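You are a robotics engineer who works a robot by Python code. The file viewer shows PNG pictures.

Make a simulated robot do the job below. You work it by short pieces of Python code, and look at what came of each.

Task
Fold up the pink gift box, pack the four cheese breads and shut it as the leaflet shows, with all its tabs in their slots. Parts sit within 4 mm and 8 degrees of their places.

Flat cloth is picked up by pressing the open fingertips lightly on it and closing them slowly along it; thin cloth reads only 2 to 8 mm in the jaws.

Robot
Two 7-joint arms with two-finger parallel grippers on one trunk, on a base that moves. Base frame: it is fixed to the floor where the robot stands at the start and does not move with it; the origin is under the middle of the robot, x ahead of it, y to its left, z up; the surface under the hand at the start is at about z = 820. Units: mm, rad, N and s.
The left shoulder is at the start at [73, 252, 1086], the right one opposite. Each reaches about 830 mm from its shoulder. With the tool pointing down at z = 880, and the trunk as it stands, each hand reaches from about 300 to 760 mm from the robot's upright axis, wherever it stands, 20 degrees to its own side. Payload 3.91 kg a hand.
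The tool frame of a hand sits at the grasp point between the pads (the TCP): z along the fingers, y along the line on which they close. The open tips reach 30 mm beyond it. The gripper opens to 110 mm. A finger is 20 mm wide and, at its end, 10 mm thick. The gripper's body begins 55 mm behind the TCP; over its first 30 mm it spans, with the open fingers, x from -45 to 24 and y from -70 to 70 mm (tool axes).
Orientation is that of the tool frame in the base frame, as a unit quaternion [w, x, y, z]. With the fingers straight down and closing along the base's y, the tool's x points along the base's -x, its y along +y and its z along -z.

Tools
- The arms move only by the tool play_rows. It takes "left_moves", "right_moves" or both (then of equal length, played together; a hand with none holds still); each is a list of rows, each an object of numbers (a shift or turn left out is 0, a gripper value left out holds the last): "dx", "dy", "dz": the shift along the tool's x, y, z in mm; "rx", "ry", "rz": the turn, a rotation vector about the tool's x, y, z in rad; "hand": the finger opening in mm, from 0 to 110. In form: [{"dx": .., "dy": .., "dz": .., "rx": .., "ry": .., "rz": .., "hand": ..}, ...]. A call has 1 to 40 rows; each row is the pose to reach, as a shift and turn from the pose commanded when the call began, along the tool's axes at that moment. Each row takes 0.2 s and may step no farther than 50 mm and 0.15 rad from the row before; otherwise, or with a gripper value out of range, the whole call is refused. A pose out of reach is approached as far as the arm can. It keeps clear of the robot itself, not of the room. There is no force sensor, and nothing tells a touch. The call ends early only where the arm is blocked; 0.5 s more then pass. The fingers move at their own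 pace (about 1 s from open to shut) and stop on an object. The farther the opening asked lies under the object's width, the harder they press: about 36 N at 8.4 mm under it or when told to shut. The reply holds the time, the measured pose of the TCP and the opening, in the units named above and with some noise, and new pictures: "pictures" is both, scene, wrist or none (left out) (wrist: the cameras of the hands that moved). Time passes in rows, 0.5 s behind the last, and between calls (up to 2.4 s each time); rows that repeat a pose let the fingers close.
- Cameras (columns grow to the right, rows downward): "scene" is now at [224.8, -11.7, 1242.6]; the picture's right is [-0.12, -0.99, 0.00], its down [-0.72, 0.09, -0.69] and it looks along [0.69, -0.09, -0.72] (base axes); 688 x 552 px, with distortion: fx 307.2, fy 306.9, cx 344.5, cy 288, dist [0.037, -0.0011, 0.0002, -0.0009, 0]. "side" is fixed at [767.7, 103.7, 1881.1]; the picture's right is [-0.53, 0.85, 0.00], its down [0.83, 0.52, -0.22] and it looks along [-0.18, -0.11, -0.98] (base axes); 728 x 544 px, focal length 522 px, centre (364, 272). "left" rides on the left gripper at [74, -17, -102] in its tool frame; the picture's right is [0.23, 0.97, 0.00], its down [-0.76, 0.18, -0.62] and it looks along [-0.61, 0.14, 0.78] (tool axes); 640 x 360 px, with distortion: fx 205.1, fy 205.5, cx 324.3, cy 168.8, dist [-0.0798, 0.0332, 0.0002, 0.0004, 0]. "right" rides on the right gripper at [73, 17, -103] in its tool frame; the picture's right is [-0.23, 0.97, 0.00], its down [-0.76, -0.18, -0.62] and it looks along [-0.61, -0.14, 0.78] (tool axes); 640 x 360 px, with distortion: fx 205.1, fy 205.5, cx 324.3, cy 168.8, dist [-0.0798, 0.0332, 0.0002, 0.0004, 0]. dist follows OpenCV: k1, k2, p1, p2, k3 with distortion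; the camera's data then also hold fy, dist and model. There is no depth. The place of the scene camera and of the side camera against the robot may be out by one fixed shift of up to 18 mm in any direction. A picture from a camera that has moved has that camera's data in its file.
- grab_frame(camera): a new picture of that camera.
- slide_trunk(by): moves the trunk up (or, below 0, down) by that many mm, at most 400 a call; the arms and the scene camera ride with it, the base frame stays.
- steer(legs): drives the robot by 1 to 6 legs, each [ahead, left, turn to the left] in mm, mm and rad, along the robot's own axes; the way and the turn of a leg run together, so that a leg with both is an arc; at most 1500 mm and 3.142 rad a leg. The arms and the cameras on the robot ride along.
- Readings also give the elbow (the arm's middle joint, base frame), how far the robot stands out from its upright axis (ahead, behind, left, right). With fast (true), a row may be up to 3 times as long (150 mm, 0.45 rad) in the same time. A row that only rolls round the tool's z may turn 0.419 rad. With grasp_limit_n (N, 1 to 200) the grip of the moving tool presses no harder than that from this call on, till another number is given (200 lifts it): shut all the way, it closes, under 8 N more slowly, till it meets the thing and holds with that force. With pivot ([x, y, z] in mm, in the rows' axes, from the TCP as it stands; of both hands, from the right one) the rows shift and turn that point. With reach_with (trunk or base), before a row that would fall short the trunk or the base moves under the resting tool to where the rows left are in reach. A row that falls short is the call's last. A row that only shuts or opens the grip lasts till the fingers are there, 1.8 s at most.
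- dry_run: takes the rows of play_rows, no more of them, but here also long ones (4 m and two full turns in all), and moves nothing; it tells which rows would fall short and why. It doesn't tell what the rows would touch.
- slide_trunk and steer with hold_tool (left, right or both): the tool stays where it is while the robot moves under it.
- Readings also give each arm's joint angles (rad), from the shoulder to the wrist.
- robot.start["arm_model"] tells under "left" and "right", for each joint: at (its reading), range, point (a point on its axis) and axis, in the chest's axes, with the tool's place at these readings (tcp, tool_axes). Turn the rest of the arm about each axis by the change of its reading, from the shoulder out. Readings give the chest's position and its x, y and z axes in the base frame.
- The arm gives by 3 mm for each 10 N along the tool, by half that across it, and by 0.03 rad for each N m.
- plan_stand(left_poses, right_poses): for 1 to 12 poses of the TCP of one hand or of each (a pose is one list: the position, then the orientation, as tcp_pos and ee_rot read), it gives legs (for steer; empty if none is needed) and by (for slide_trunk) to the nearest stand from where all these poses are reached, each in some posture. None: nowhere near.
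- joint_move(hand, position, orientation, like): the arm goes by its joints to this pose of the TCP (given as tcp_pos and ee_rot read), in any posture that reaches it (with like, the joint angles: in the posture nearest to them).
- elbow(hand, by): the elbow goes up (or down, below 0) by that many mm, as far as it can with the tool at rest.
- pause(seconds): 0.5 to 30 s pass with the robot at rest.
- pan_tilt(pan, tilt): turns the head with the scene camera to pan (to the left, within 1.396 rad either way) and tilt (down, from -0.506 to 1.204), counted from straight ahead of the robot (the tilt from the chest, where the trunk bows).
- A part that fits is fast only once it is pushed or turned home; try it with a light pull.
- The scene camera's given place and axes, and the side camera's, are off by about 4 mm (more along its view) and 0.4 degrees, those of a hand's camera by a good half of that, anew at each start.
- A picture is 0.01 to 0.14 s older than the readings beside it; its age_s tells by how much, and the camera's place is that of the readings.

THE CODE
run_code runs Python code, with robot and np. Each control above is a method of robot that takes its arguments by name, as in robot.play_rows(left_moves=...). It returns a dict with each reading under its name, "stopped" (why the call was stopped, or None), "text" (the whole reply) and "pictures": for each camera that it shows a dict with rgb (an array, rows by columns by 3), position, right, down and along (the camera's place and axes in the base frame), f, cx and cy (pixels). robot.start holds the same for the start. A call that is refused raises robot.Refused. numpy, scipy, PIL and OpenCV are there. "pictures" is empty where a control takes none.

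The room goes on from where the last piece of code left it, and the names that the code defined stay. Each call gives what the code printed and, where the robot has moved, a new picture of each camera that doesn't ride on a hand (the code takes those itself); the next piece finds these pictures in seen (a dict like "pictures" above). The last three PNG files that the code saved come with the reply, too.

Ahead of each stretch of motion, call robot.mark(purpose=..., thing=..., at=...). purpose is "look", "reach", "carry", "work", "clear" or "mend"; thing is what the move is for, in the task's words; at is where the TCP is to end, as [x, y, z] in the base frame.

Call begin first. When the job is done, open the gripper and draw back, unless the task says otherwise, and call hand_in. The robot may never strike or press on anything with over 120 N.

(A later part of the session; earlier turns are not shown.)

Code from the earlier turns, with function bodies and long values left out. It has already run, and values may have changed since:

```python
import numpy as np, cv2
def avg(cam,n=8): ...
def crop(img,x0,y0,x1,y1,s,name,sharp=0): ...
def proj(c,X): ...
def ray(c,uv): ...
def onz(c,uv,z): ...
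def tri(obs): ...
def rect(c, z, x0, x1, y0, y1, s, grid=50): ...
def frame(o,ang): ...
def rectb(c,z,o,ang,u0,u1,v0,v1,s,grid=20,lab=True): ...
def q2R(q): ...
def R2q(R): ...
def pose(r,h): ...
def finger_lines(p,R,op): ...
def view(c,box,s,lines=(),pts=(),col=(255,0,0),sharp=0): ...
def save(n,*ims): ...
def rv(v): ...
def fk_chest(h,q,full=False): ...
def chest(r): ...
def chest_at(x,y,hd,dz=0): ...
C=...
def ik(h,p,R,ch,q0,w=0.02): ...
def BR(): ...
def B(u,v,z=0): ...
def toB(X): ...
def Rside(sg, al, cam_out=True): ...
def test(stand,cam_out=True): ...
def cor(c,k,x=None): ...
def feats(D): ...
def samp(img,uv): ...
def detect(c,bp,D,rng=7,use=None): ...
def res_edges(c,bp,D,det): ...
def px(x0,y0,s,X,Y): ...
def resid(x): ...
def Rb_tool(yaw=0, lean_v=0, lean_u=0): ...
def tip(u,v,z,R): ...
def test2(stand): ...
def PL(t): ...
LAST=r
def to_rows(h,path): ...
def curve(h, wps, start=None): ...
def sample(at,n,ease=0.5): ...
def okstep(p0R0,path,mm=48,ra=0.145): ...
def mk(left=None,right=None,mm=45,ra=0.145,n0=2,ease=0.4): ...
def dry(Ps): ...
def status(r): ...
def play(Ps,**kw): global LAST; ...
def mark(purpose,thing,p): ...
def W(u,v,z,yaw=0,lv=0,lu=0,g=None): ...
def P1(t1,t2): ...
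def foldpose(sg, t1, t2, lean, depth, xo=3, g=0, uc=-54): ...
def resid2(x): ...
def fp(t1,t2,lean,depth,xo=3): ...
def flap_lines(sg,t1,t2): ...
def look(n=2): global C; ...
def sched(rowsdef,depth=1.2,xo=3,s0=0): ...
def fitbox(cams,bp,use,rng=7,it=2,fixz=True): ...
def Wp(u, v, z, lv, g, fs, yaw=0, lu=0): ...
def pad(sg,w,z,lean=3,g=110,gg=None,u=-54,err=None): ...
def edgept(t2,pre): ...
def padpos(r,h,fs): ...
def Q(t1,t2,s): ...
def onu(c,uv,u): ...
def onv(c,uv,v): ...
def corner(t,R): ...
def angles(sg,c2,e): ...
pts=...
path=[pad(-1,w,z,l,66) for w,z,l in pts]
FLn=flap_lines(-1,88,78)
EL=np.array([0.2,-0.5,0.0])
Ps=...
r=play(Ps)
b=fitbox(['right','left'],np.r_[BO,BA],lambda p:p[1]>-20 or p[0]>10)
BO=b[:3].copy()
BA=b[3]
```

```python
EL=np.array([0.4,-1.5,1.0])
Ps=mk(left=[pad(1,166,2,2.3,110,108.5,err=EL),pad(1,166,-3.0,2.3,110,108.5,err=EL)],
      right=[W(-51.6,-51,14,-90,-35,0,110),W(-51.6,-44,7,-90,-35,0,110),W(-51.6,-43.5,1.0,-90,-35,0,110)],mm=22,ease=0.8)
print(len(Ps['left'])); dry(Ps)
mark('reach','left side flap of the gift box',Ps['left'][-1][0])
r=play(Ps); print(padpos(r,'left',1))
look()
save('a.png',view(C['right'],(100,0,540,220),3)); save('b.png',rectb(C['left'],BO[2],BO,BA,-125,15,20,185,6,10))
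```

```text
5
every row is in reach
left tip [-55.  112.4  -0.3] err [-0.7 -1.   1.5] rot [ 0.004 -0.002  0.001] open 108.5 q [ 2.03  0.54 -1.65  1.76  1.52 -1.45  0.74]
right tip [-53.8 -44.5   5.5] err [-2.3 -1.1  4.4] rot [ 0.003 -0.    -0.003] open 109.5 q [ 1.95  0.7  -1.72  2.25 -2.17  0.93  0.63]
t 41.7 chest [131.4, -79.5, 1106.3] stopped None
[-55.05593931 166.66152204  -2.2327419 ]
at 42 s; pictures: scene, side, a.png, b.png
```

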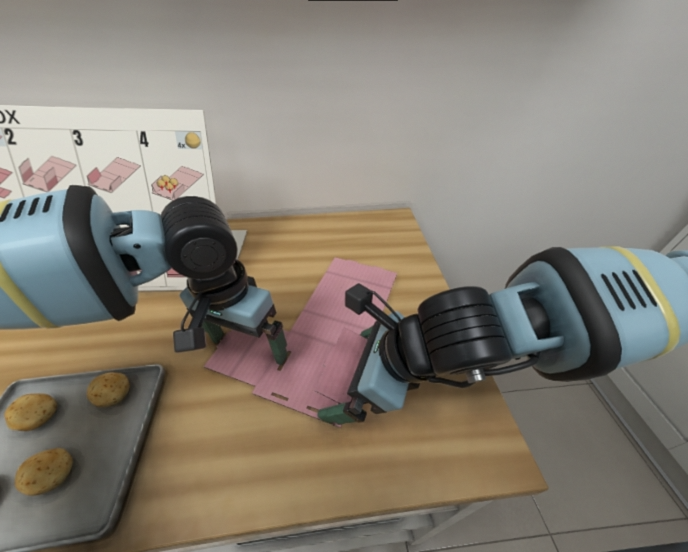

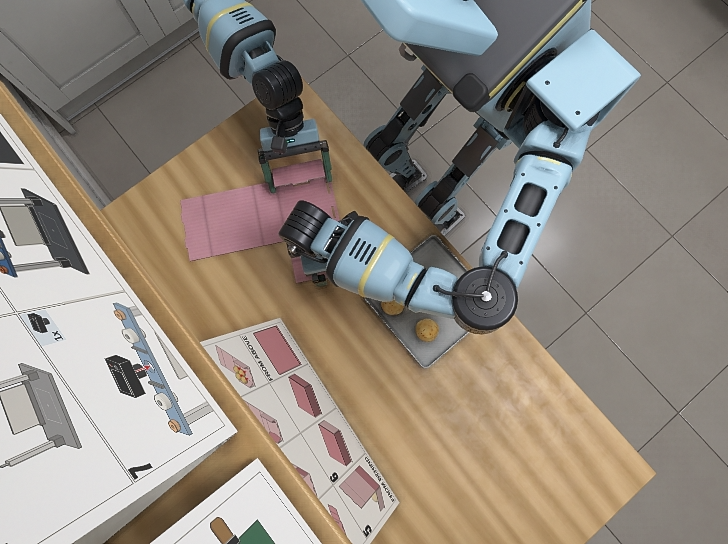

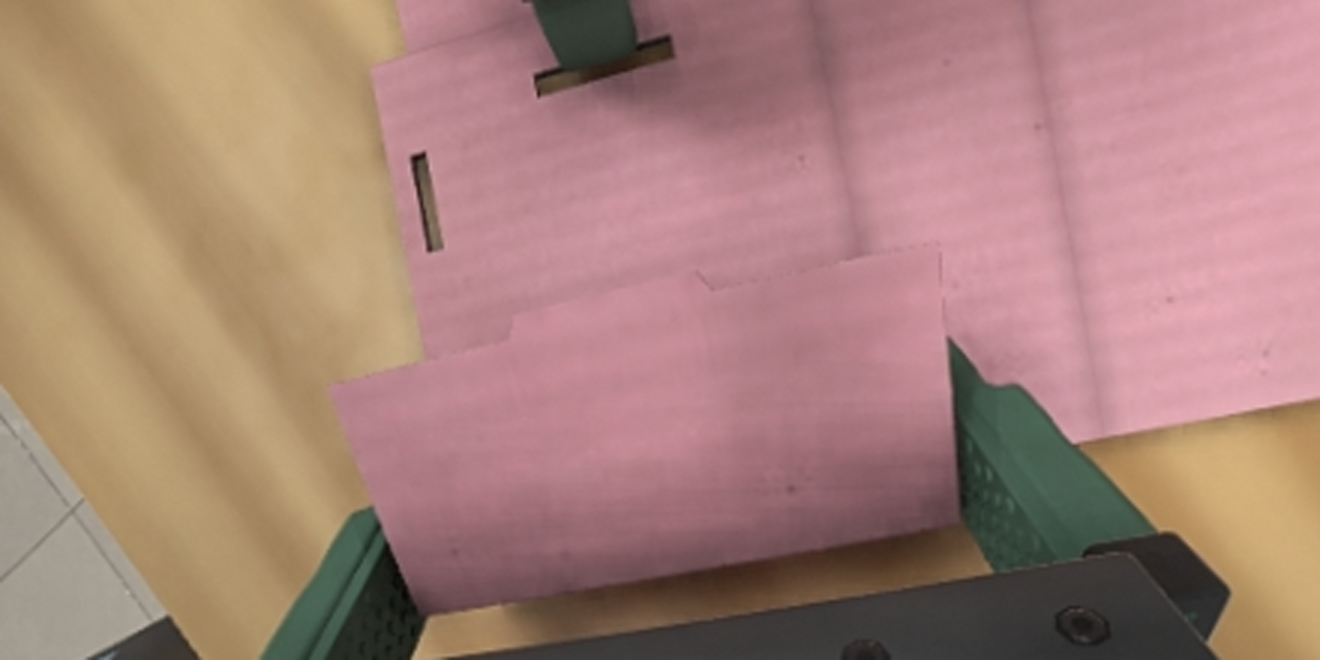

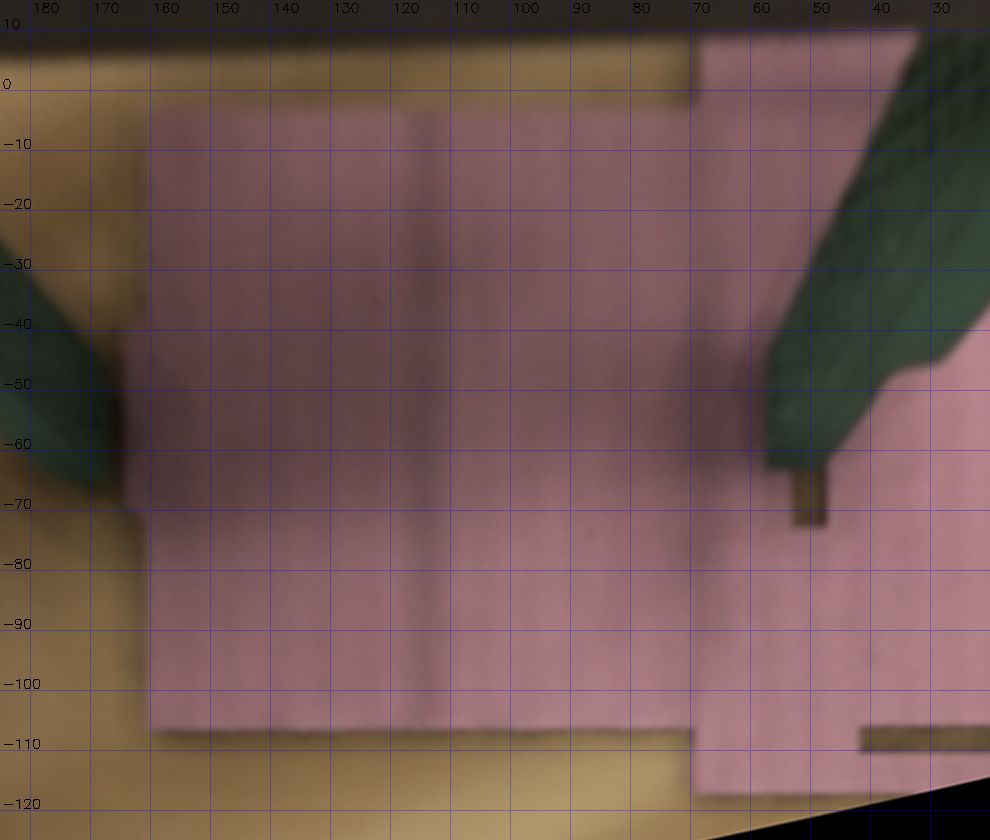

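```python
EL=np.array([-0.3,-1.0,1.0])
def ep(t,pre): t=np.radians(t); return np.array([114,0])+(50-pre)*np.array([np.cos(t),np.sin(t)])+2.4*np.array([np.sin(t),-np.cos(t)])
pts=[(164.5,-3.2),(162.5,-3.2),(161.0,-3.0),(160.9,-1.6)]+[ep(t,3) for t in(5,11,18,26,34,42,49)]
print(np.round(pts,1).tolist())
path=[pad(1,w,z,2.3,110,108.5,err=EL) for w,z in pts]
mark('work','left side flap of the gift box',path[-1][0])
r=play({'left':path}); print(padpos(r,'left',1))
look()
FLn=flap_lines(1,0,47)
save('a.png',view(C['left'],(100,0,540,220),3,FLn)); save('b.png',view(C['scene'],(170,260,400,440),5,FLn))
```

```text
[[164.5, -3.2], [162.5, -3.2], [161.0, -3.0], [160.9, -1.6], [161.0, 1.7], [160.6, 6.6], [159.4, 12.2], [157.3, 18.4], [154.3, 24.3], [150.5, 29.7], [146.6, 33.9]]
left tip [-53.2  94.9  35.3] err [0.4 1.  0.3] rot [ 0.015 -0.002  0.004] open 108.8 q [ 2.08  0.5  -1.6   1.78  1.57 -1.52  0.8 ]
right tip [-53.8 -44.4   5.5] err [-2.3 -0.9  4.4] rot [ 0.003  0.    -0.004] open 109.5 q [ 1.95  0.7  -1.72  2.25 -2.16  0.93  0.63]
t 44.3 chest [131.6, -79.3, 1106.2] stopped None
[-53.44755243 149.28727389  33.93805241]
at 45 s; pictures: scene, side, a.png, b.png
```

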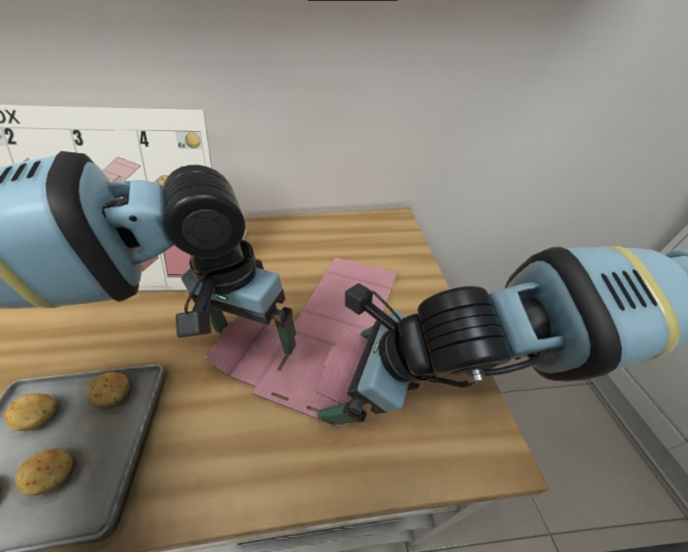

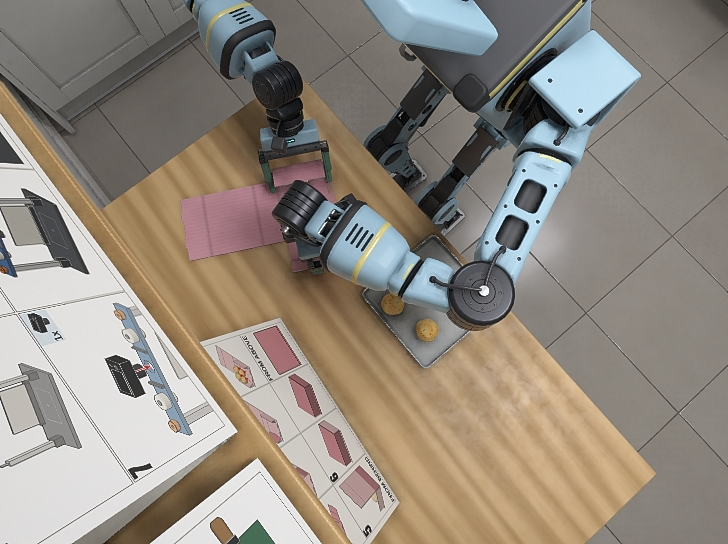

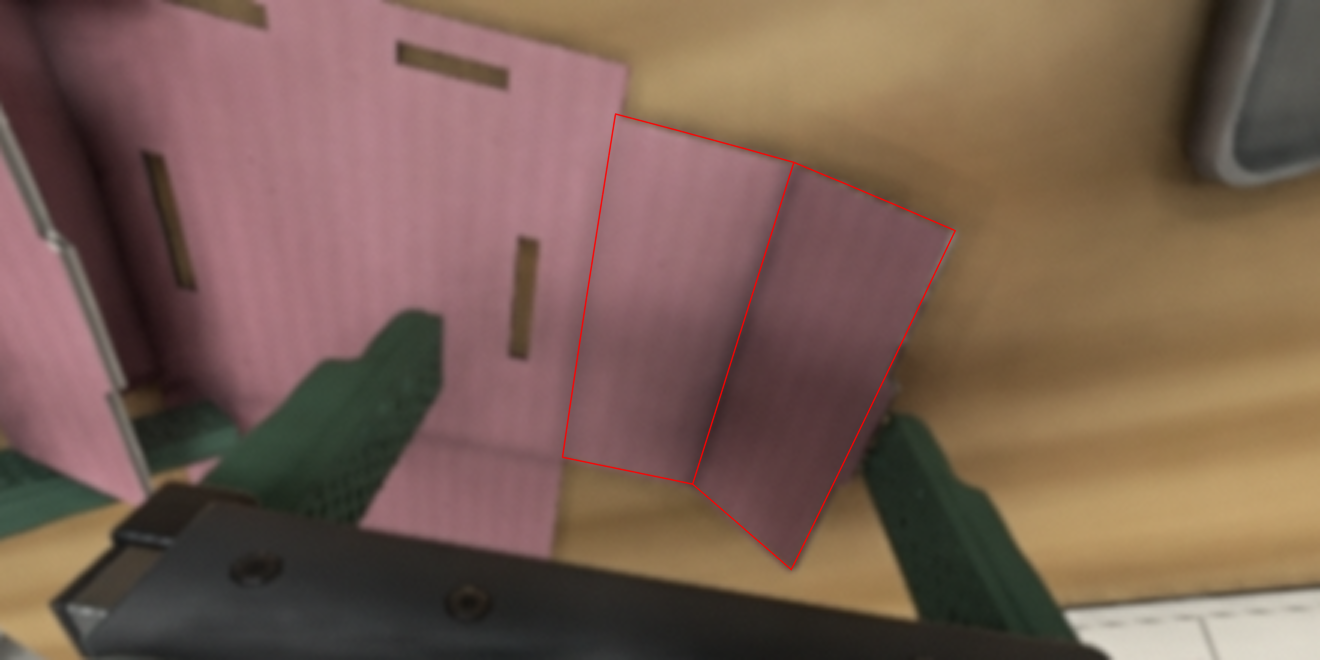

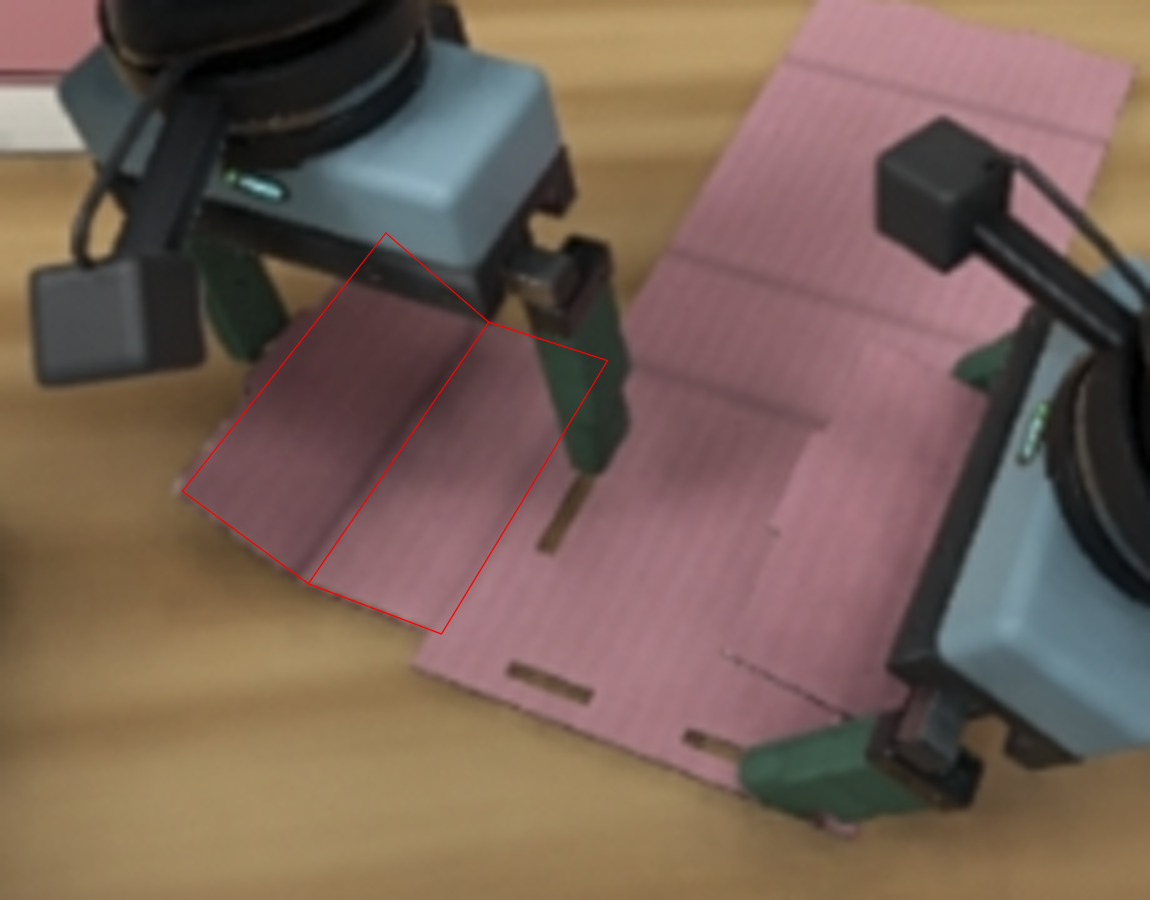

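```python
pts=[(142,36.5),(137,38.5),(131.5,39.5),(127,39.5)]
path=[pad(1,w,z,2.3,110,108.5,err=EL) for w,z in pts]
mark('work','left side flap of the gift box',path[-1][0])
r=play({'left':path}); print(padpos(r,'left',1))
look()
FLn=flap_lines(1,1,76)
save('a.png',view(C['left'],(100,0,540,220),3,FLn)); save('b.png',view(C['scene'],(170,260,400,440),5,FLn))
```

```text
left tip [-54.1  75.4  46.9] err [-0.5  0.8  6.2] rot [ 0.026 -0.003  0.006] open 108.8 q [ 2.12  0.46 -1.61  1.79  1.59 -1.52  0.86]
right tip [-53.9 -44.4   5.5] err [-2.3 -1.   4.4] rot [ 0.003  0.    -0.004] open 109.5 q [ 1.95  0.7  -1.72  2.26 -2.16  0.93  0.63]
t 45.8 chest [130.9, -80.9, 1103.7] stopped None
[-54.39827198 129.75952235  46.15862729]
at 46 s; pictures: scene, side, a.png, b.png
```

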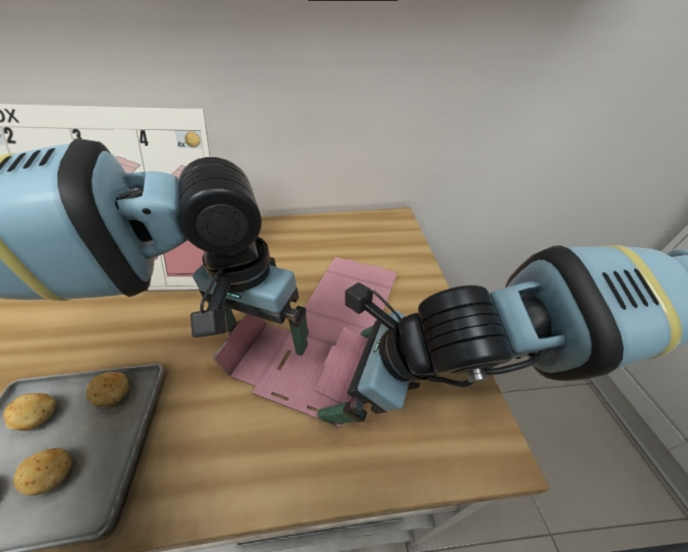

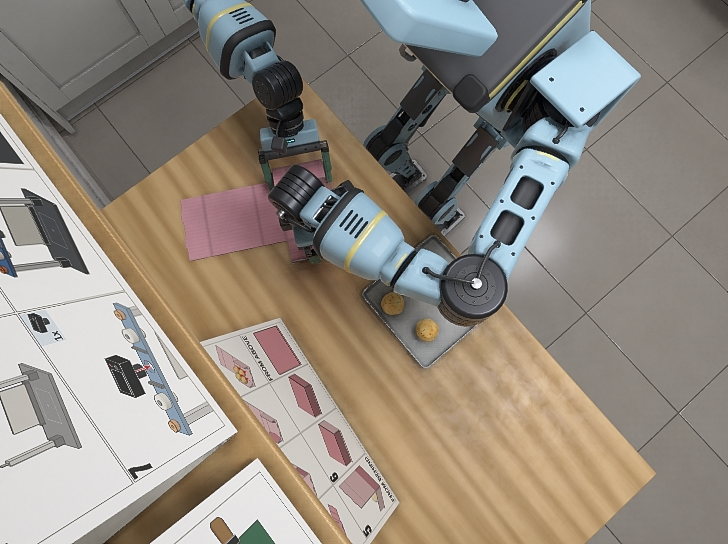

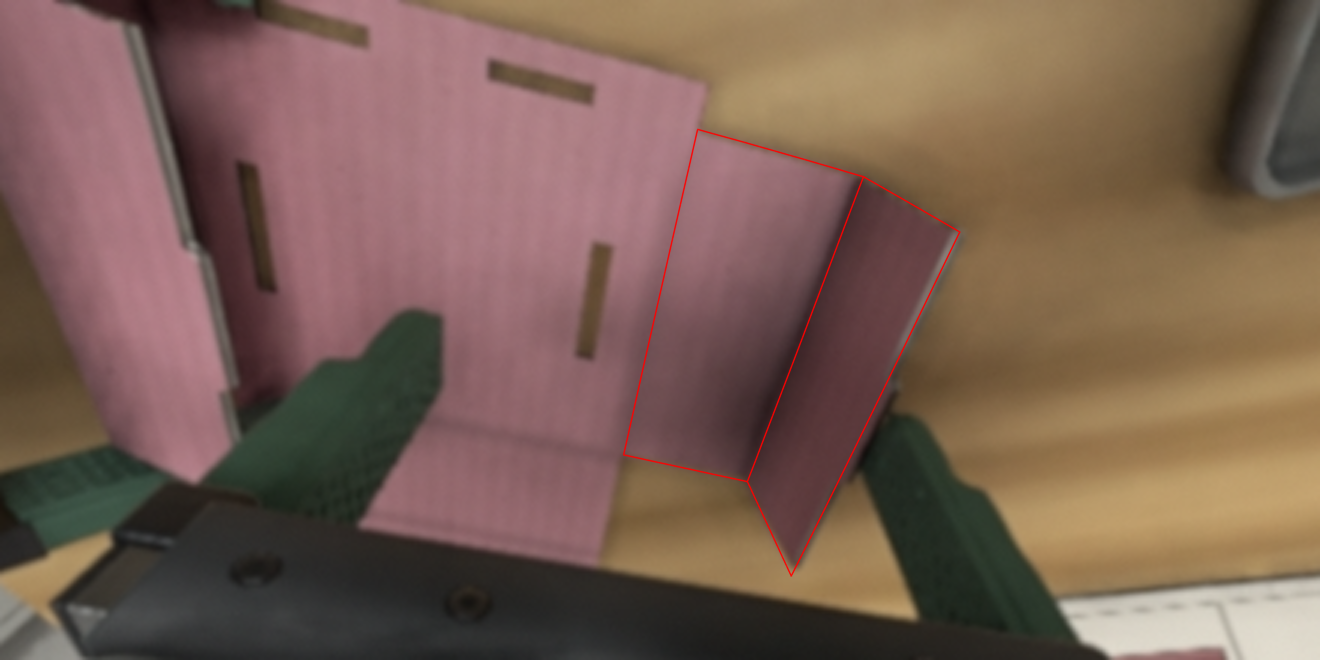

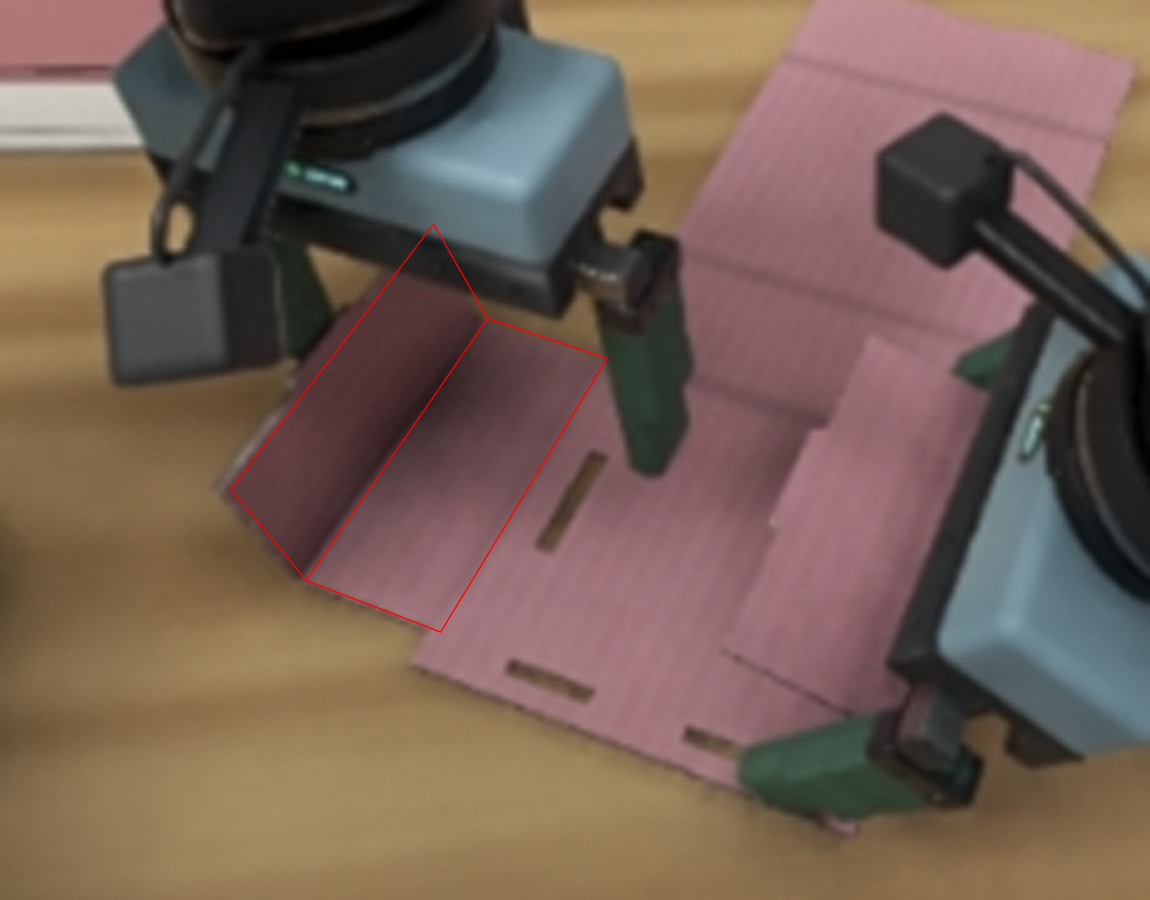

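```python
EL=np.array([-0.3,-0.6,0.6])
pts=[(124,44.3,98),(118,46,86),(112,46.3,74),(106,45.6,62),(104,45.3,62),(99,43.9,62),(94,41.9,62),(90,39.6,62),(88,38.3,62)]
path=[pad(1,w,z,2.3,g,err=EL) for w,z,g in pts]
dry({'left':path})
mark('work','left side flap of the gift box',path[-1][0])
r=play({'left':path},grasp_limit_n=200); print(padpos(r,'left',1))
look()
FLn=flap_lines(1,0,125)
save('a.png',view(C['left'],(100,0,540,220),3,FLn)); save('b.png',view(C['scene'],(170,260,400,440),5,FLn))
```

```text
every row is in reach
left tip [-54.1  56.   39.7] err [-0.5 -1.7  0.8] rot [ 0.002 -0.003  0.001] open 62.9 q [ 2.1   0.44 -1.6   1.8   1.58 -1.51  0.88]
right tip [-53.9 -44.3   5.5] err [-2.3 -0.8  4.4] rot [ 0.003 -0.    -0.003] open 109.5 q [ 1.95  0.7  -1.72  2.26 -2.16  0.93  0.63]
t 48.4 chest [131.3, -81.2, 1103.6] stopped None
[-54.14126422  87.39841699  38.53194409]
at 48 s; pictures: scene, side, a.png, b.png
```

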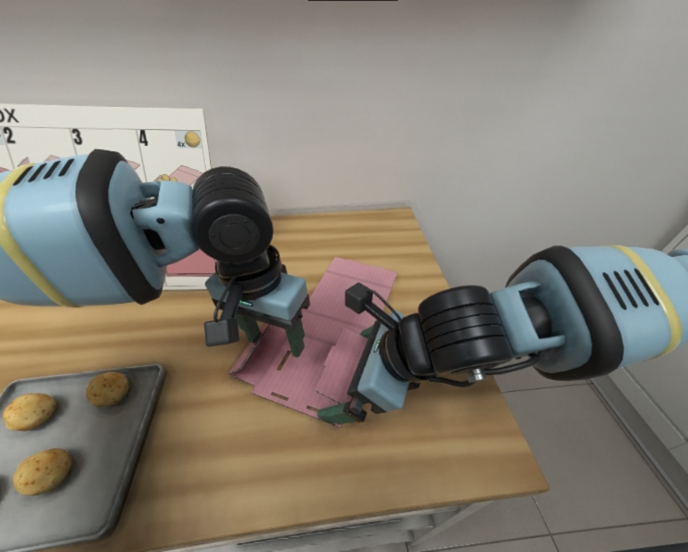

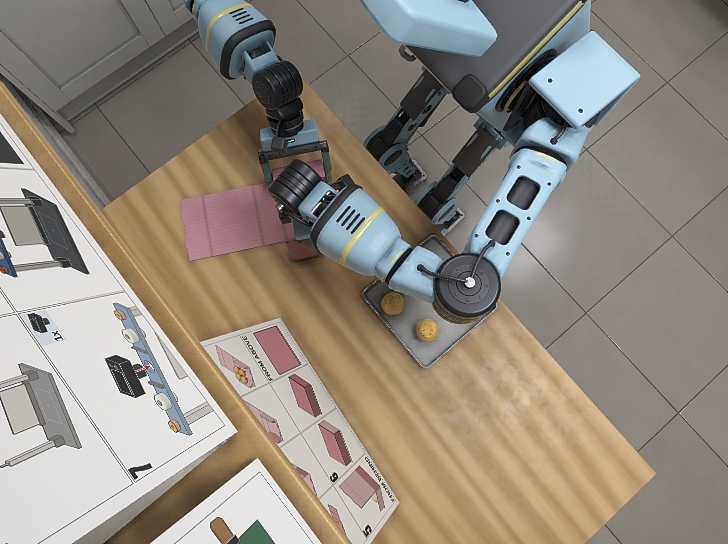

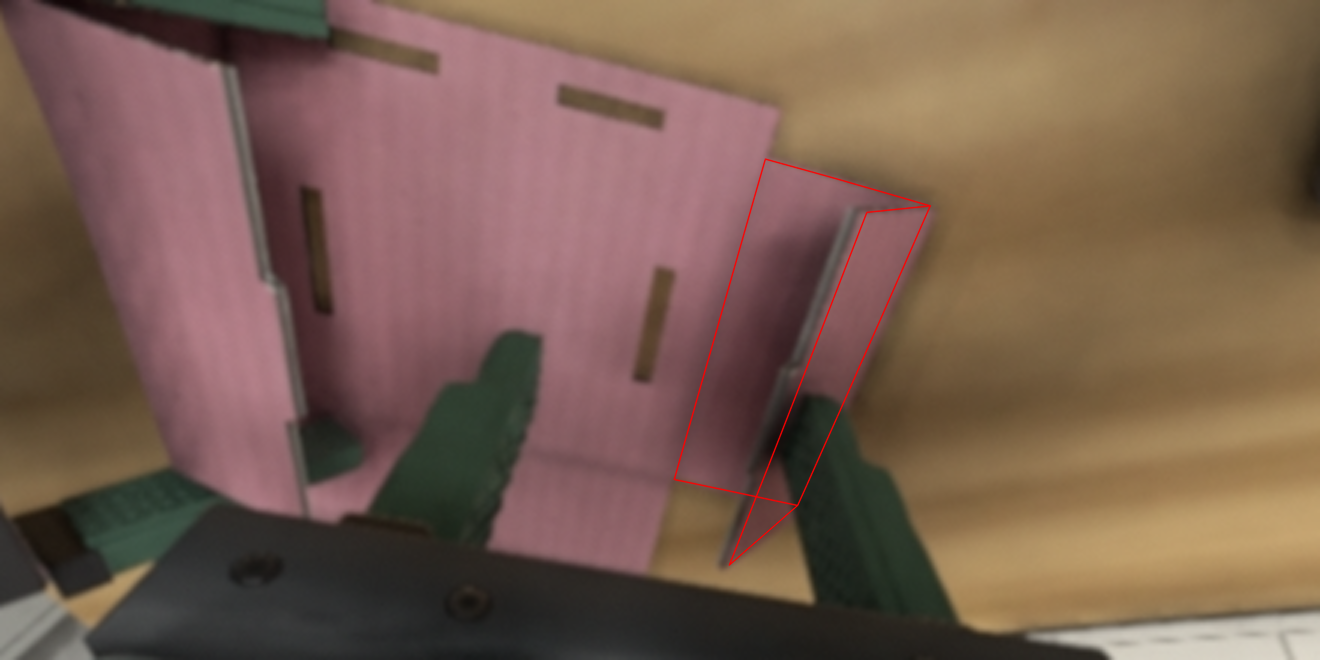

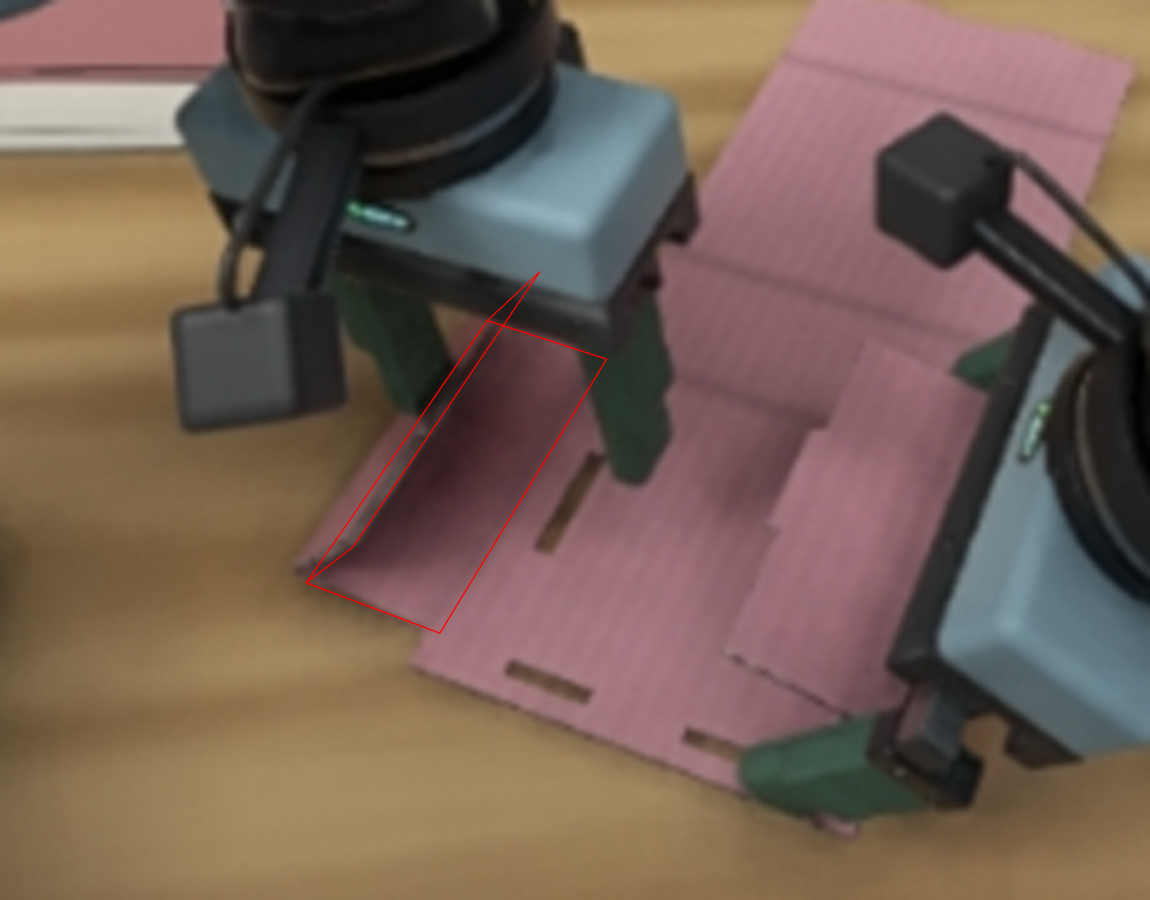

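```python
EL=np.array([-0.4,-1.3,1.0])
pts=[(94,38,2.5),(104,36,3),(115,31,4),(122,21,5),(121.5,8,5),(119,-1.0,5),(118.5,-1.9,5)]
path=[pad(1,w,z,l,63,err=EL) for w,z,l in pts]
path=[(p,R,62) for p,R,g in path]
mark('reach','left side wall of the gift box',path[-1][0])
r=play({'left':path}); print(padpos(r,'left',1))
look()
FLn=flap_lines(1,1,86)
save('a.png',view(C['left'],(100,0,540,220),3,FLn)); save('b.png',view(C['scene'],(170,260,400,440),5,FLn))
```

```text
left tip [-54.2  87.3   2. ] err [-0.5 -1.3  2.2] rot [ 0.006  0.002 -0.001] open 62.3 q [ 2.02  0.51 -1.63  1.76  1.55 -1.43  0.77]
right tip [-53.9 -44.1   5.5] err [-2.3 -0.7  4.4] rot [ 0.003 -0.    -0.003] open 109.5 q [ 1.95  0.7  -1.72  2.25 -2.17  0.93  0.63]
t 50.1 chest [131.7, -81.8, 1106.4] stopped None
[-54.16242299 118.38587184  -0.53387645]
at 50 s; pictures: scene, side, a.png, b.png
```

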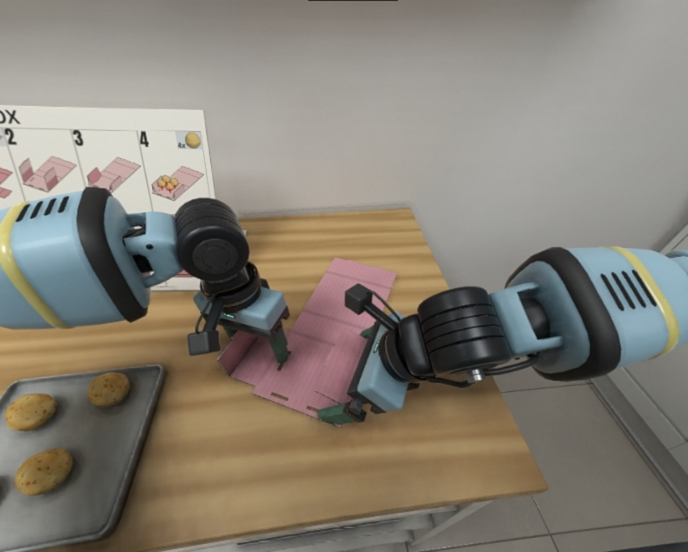

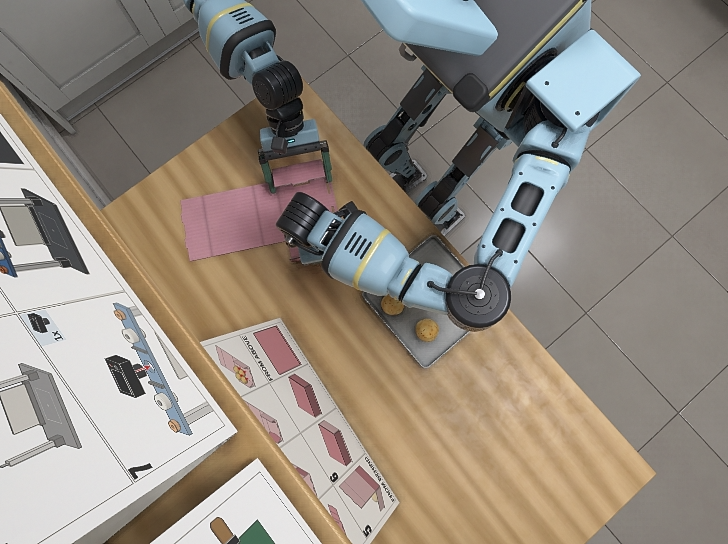

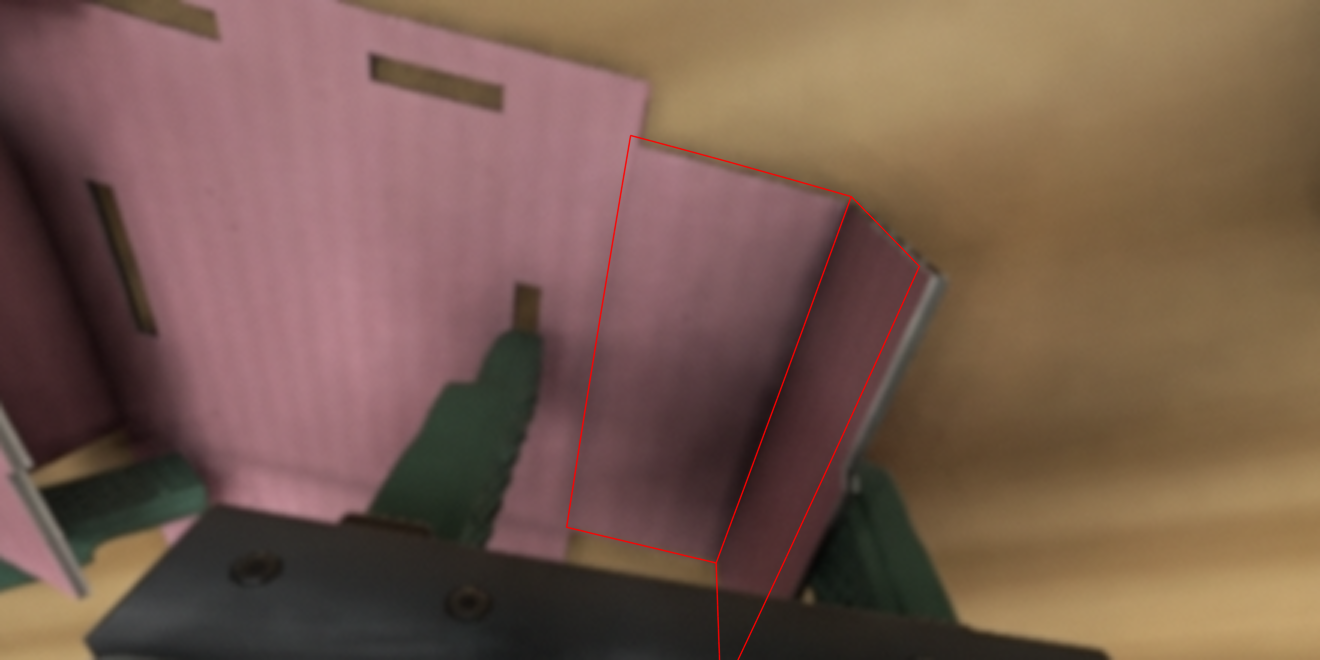

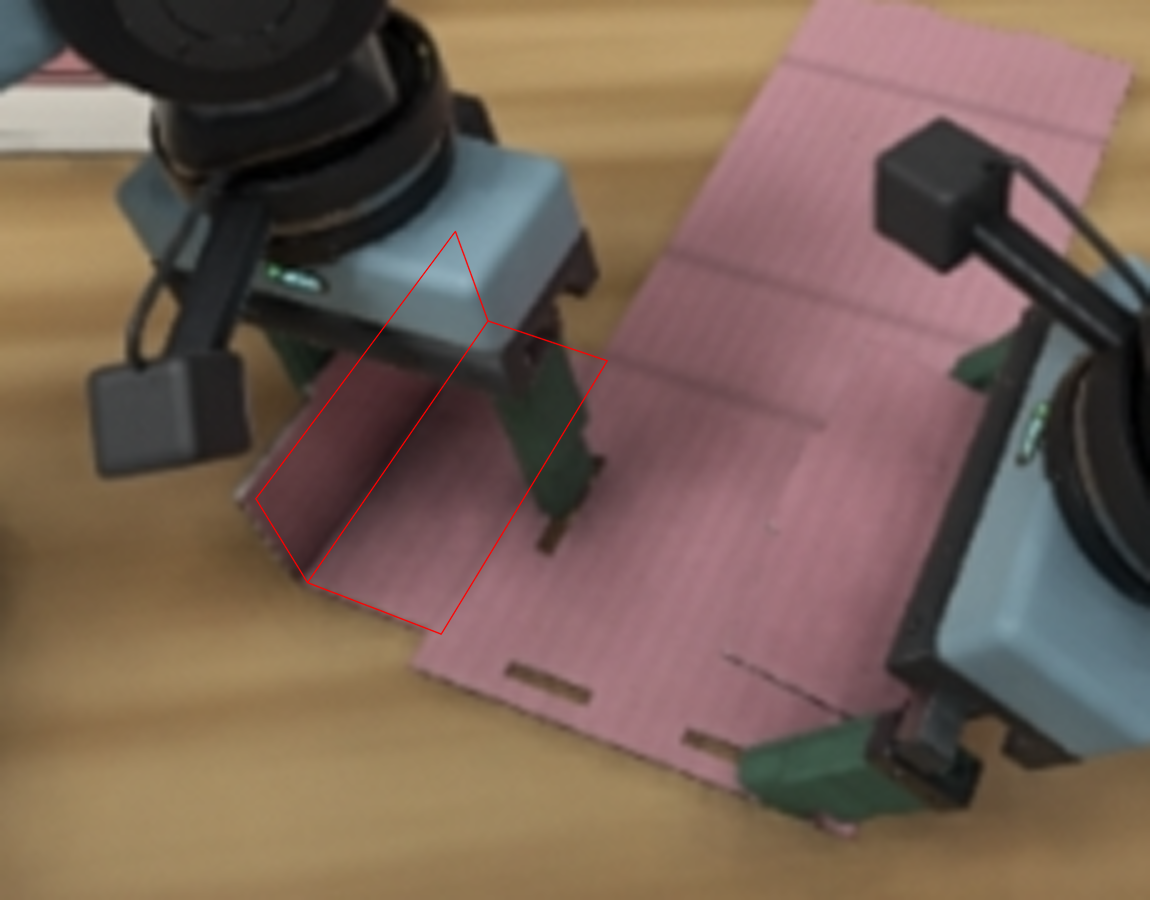

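```python
EL=np.array([-0.4,-1.2,1.6])
pts=[(115.8,-1.9,5),(113.5,-1.8,5)]+[tuple(corner(t,45.6))+(5,) for t in(6,14,23,32,41,48)]+[(93,33,5),(86,34,5),(78,33,7),(69,31,10),(60,29,12),(53.5,26.3,14),(50,24,15),(48.5,23,15),(53,26,14),(63,30,12),(73,35,9),(80,48,6),(81,64,3),(78,70,1)]
path=[pad(1,w,z,l,62,err=EL) for w,z,l in pts]
dry({'left':path})
mark('work','left side wall of the gift box',path[15][0])
r=play({'left':path}); print(padpos(r,'left',1))
look()
ZH=-1.3
FLn=flap_lines(1,87,80)+flap_lines(-1,85,76)
save('a.png',view(C['left'],(100,0,540,220),3,FLn)); save('b.png',view(C['right'],(100,0,540,220),3,FLn))
```

```text
every row is in reach
left tip [-53.   46.9  69. ] err [ 0.7 -1.4  0.1] rot [0.001 0.002 0.006] open 62.3 q [ 2.14  0.4  -1.57  1.79  1.62 -1.57  0.92]
right tip [-54.1 -44.    5.5] err [-2.6 -0.6  4.4] rot [ 0.006  0.001 -0.002] open 109.5 q [ 1.95  0.7  -1.72  2.25 -2.17  0.93  0.63]
t 55.0 chest [131.8, -81.7, 1106.0] stopped None
[-53.14817004  78.03093418  68.50533484]
at 55 s; pictures: scene, side, a.png, b.png
```

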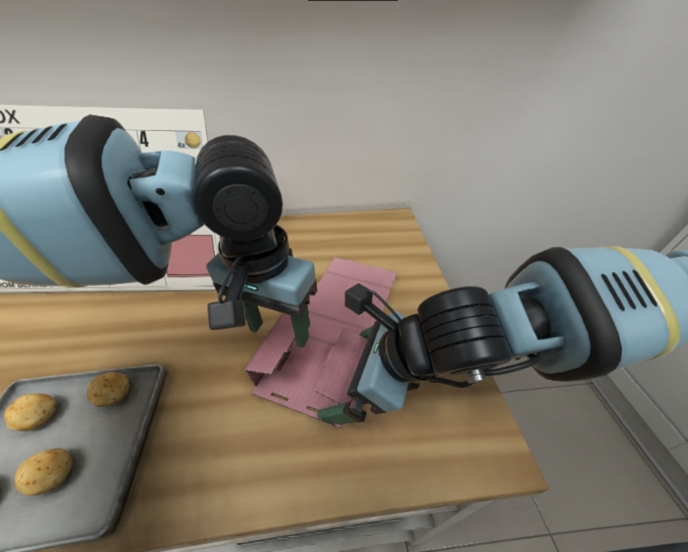

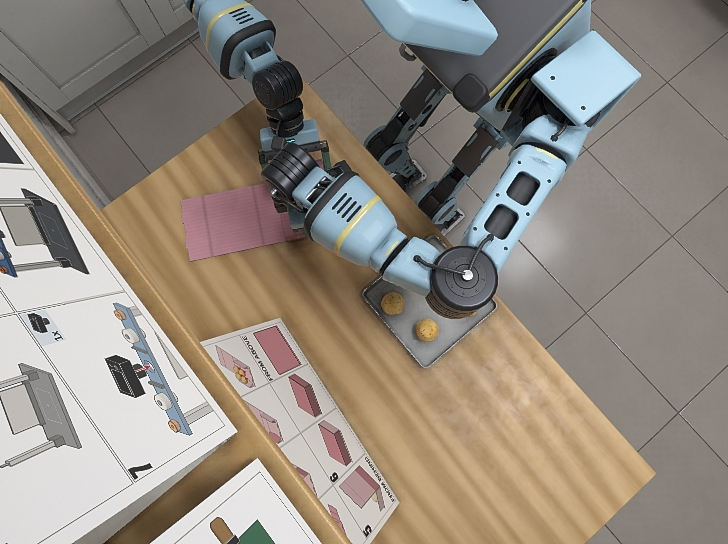

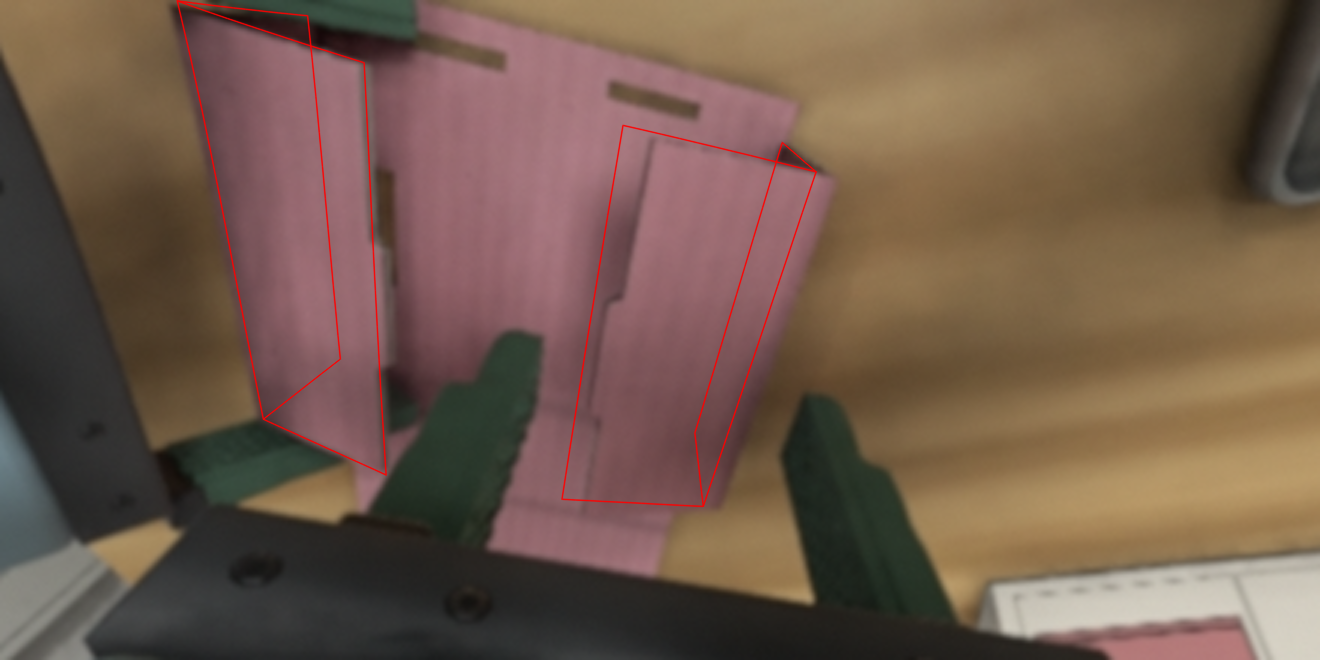

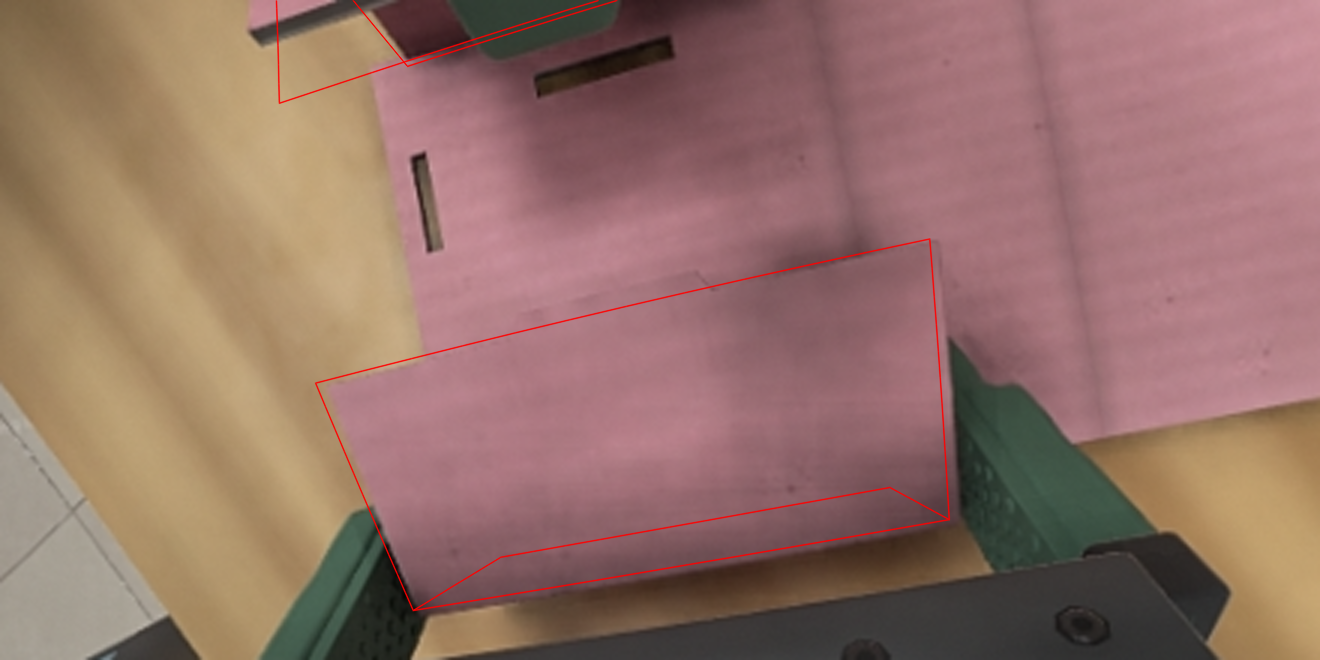

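```python
def ipad(sg,w,z,g,lean=0,u=-54,err=None):
    e=err; p,R,_=Wp(u-e[0],sg*w-e[1],z-e[2],sg*lean,g,-sg); return (p,R,g)
EL=np.array([0.3,-1.2,0.8])
pts=[(26,70,52),(35,68,43),(35,61,43),(33,53,44),(31.5,45,44),(31.5,36,42),(34,27,38),(38,20,34),(42,15.5,30),(46,12.3,26),(49.5,10,22),(52,8.7,18),(52,8.7,18)]
path=[ipad(1,w,z,g,err=EL) for w,z,g in pts]
dry({'left':path})
mark('work','left inner panel of the gift box',path[-1][0])
r=play({'left':path}); print(padpos(r,'left',-1),padpos(r,'left',1))
look()
FLn=flap_lines(1,90,158)
save('a.png',view(C['left'],(200,0,440,180),5.5),); save('b.png',view(C['right'],(190,0,400,110),6,FLn)); save('c.png',view(C['scene'],(220,310,340,420),9,FLn))
```

```text
every row is in reach
left tip [-55.2  60.3  13.6] err [-1.1 -1.7  5.7] rot [-0.006 -0.007 -0.   ] open 19.7 q [ 2.05  0.43 -1.64  1.8   1.52 -1.48  0.89]
right tip [-54.1 -44.    5.5] err [-2.6 -0.6  4.4] rot [ 0.006  0.001 -0.002] open 109.5 q [ 1.95  0.7  -1.72  2.25 -2.17  0.93  0.63]
t 57.6 chest [130.3, -81.1, 1106.1] stopped None
[-55.1739554   50.45799938  13.65838772] [-55.16426875  70.15766496  13.54401141]
at 58 s; pictures: scene, side, a.png, b.png, c.png
```

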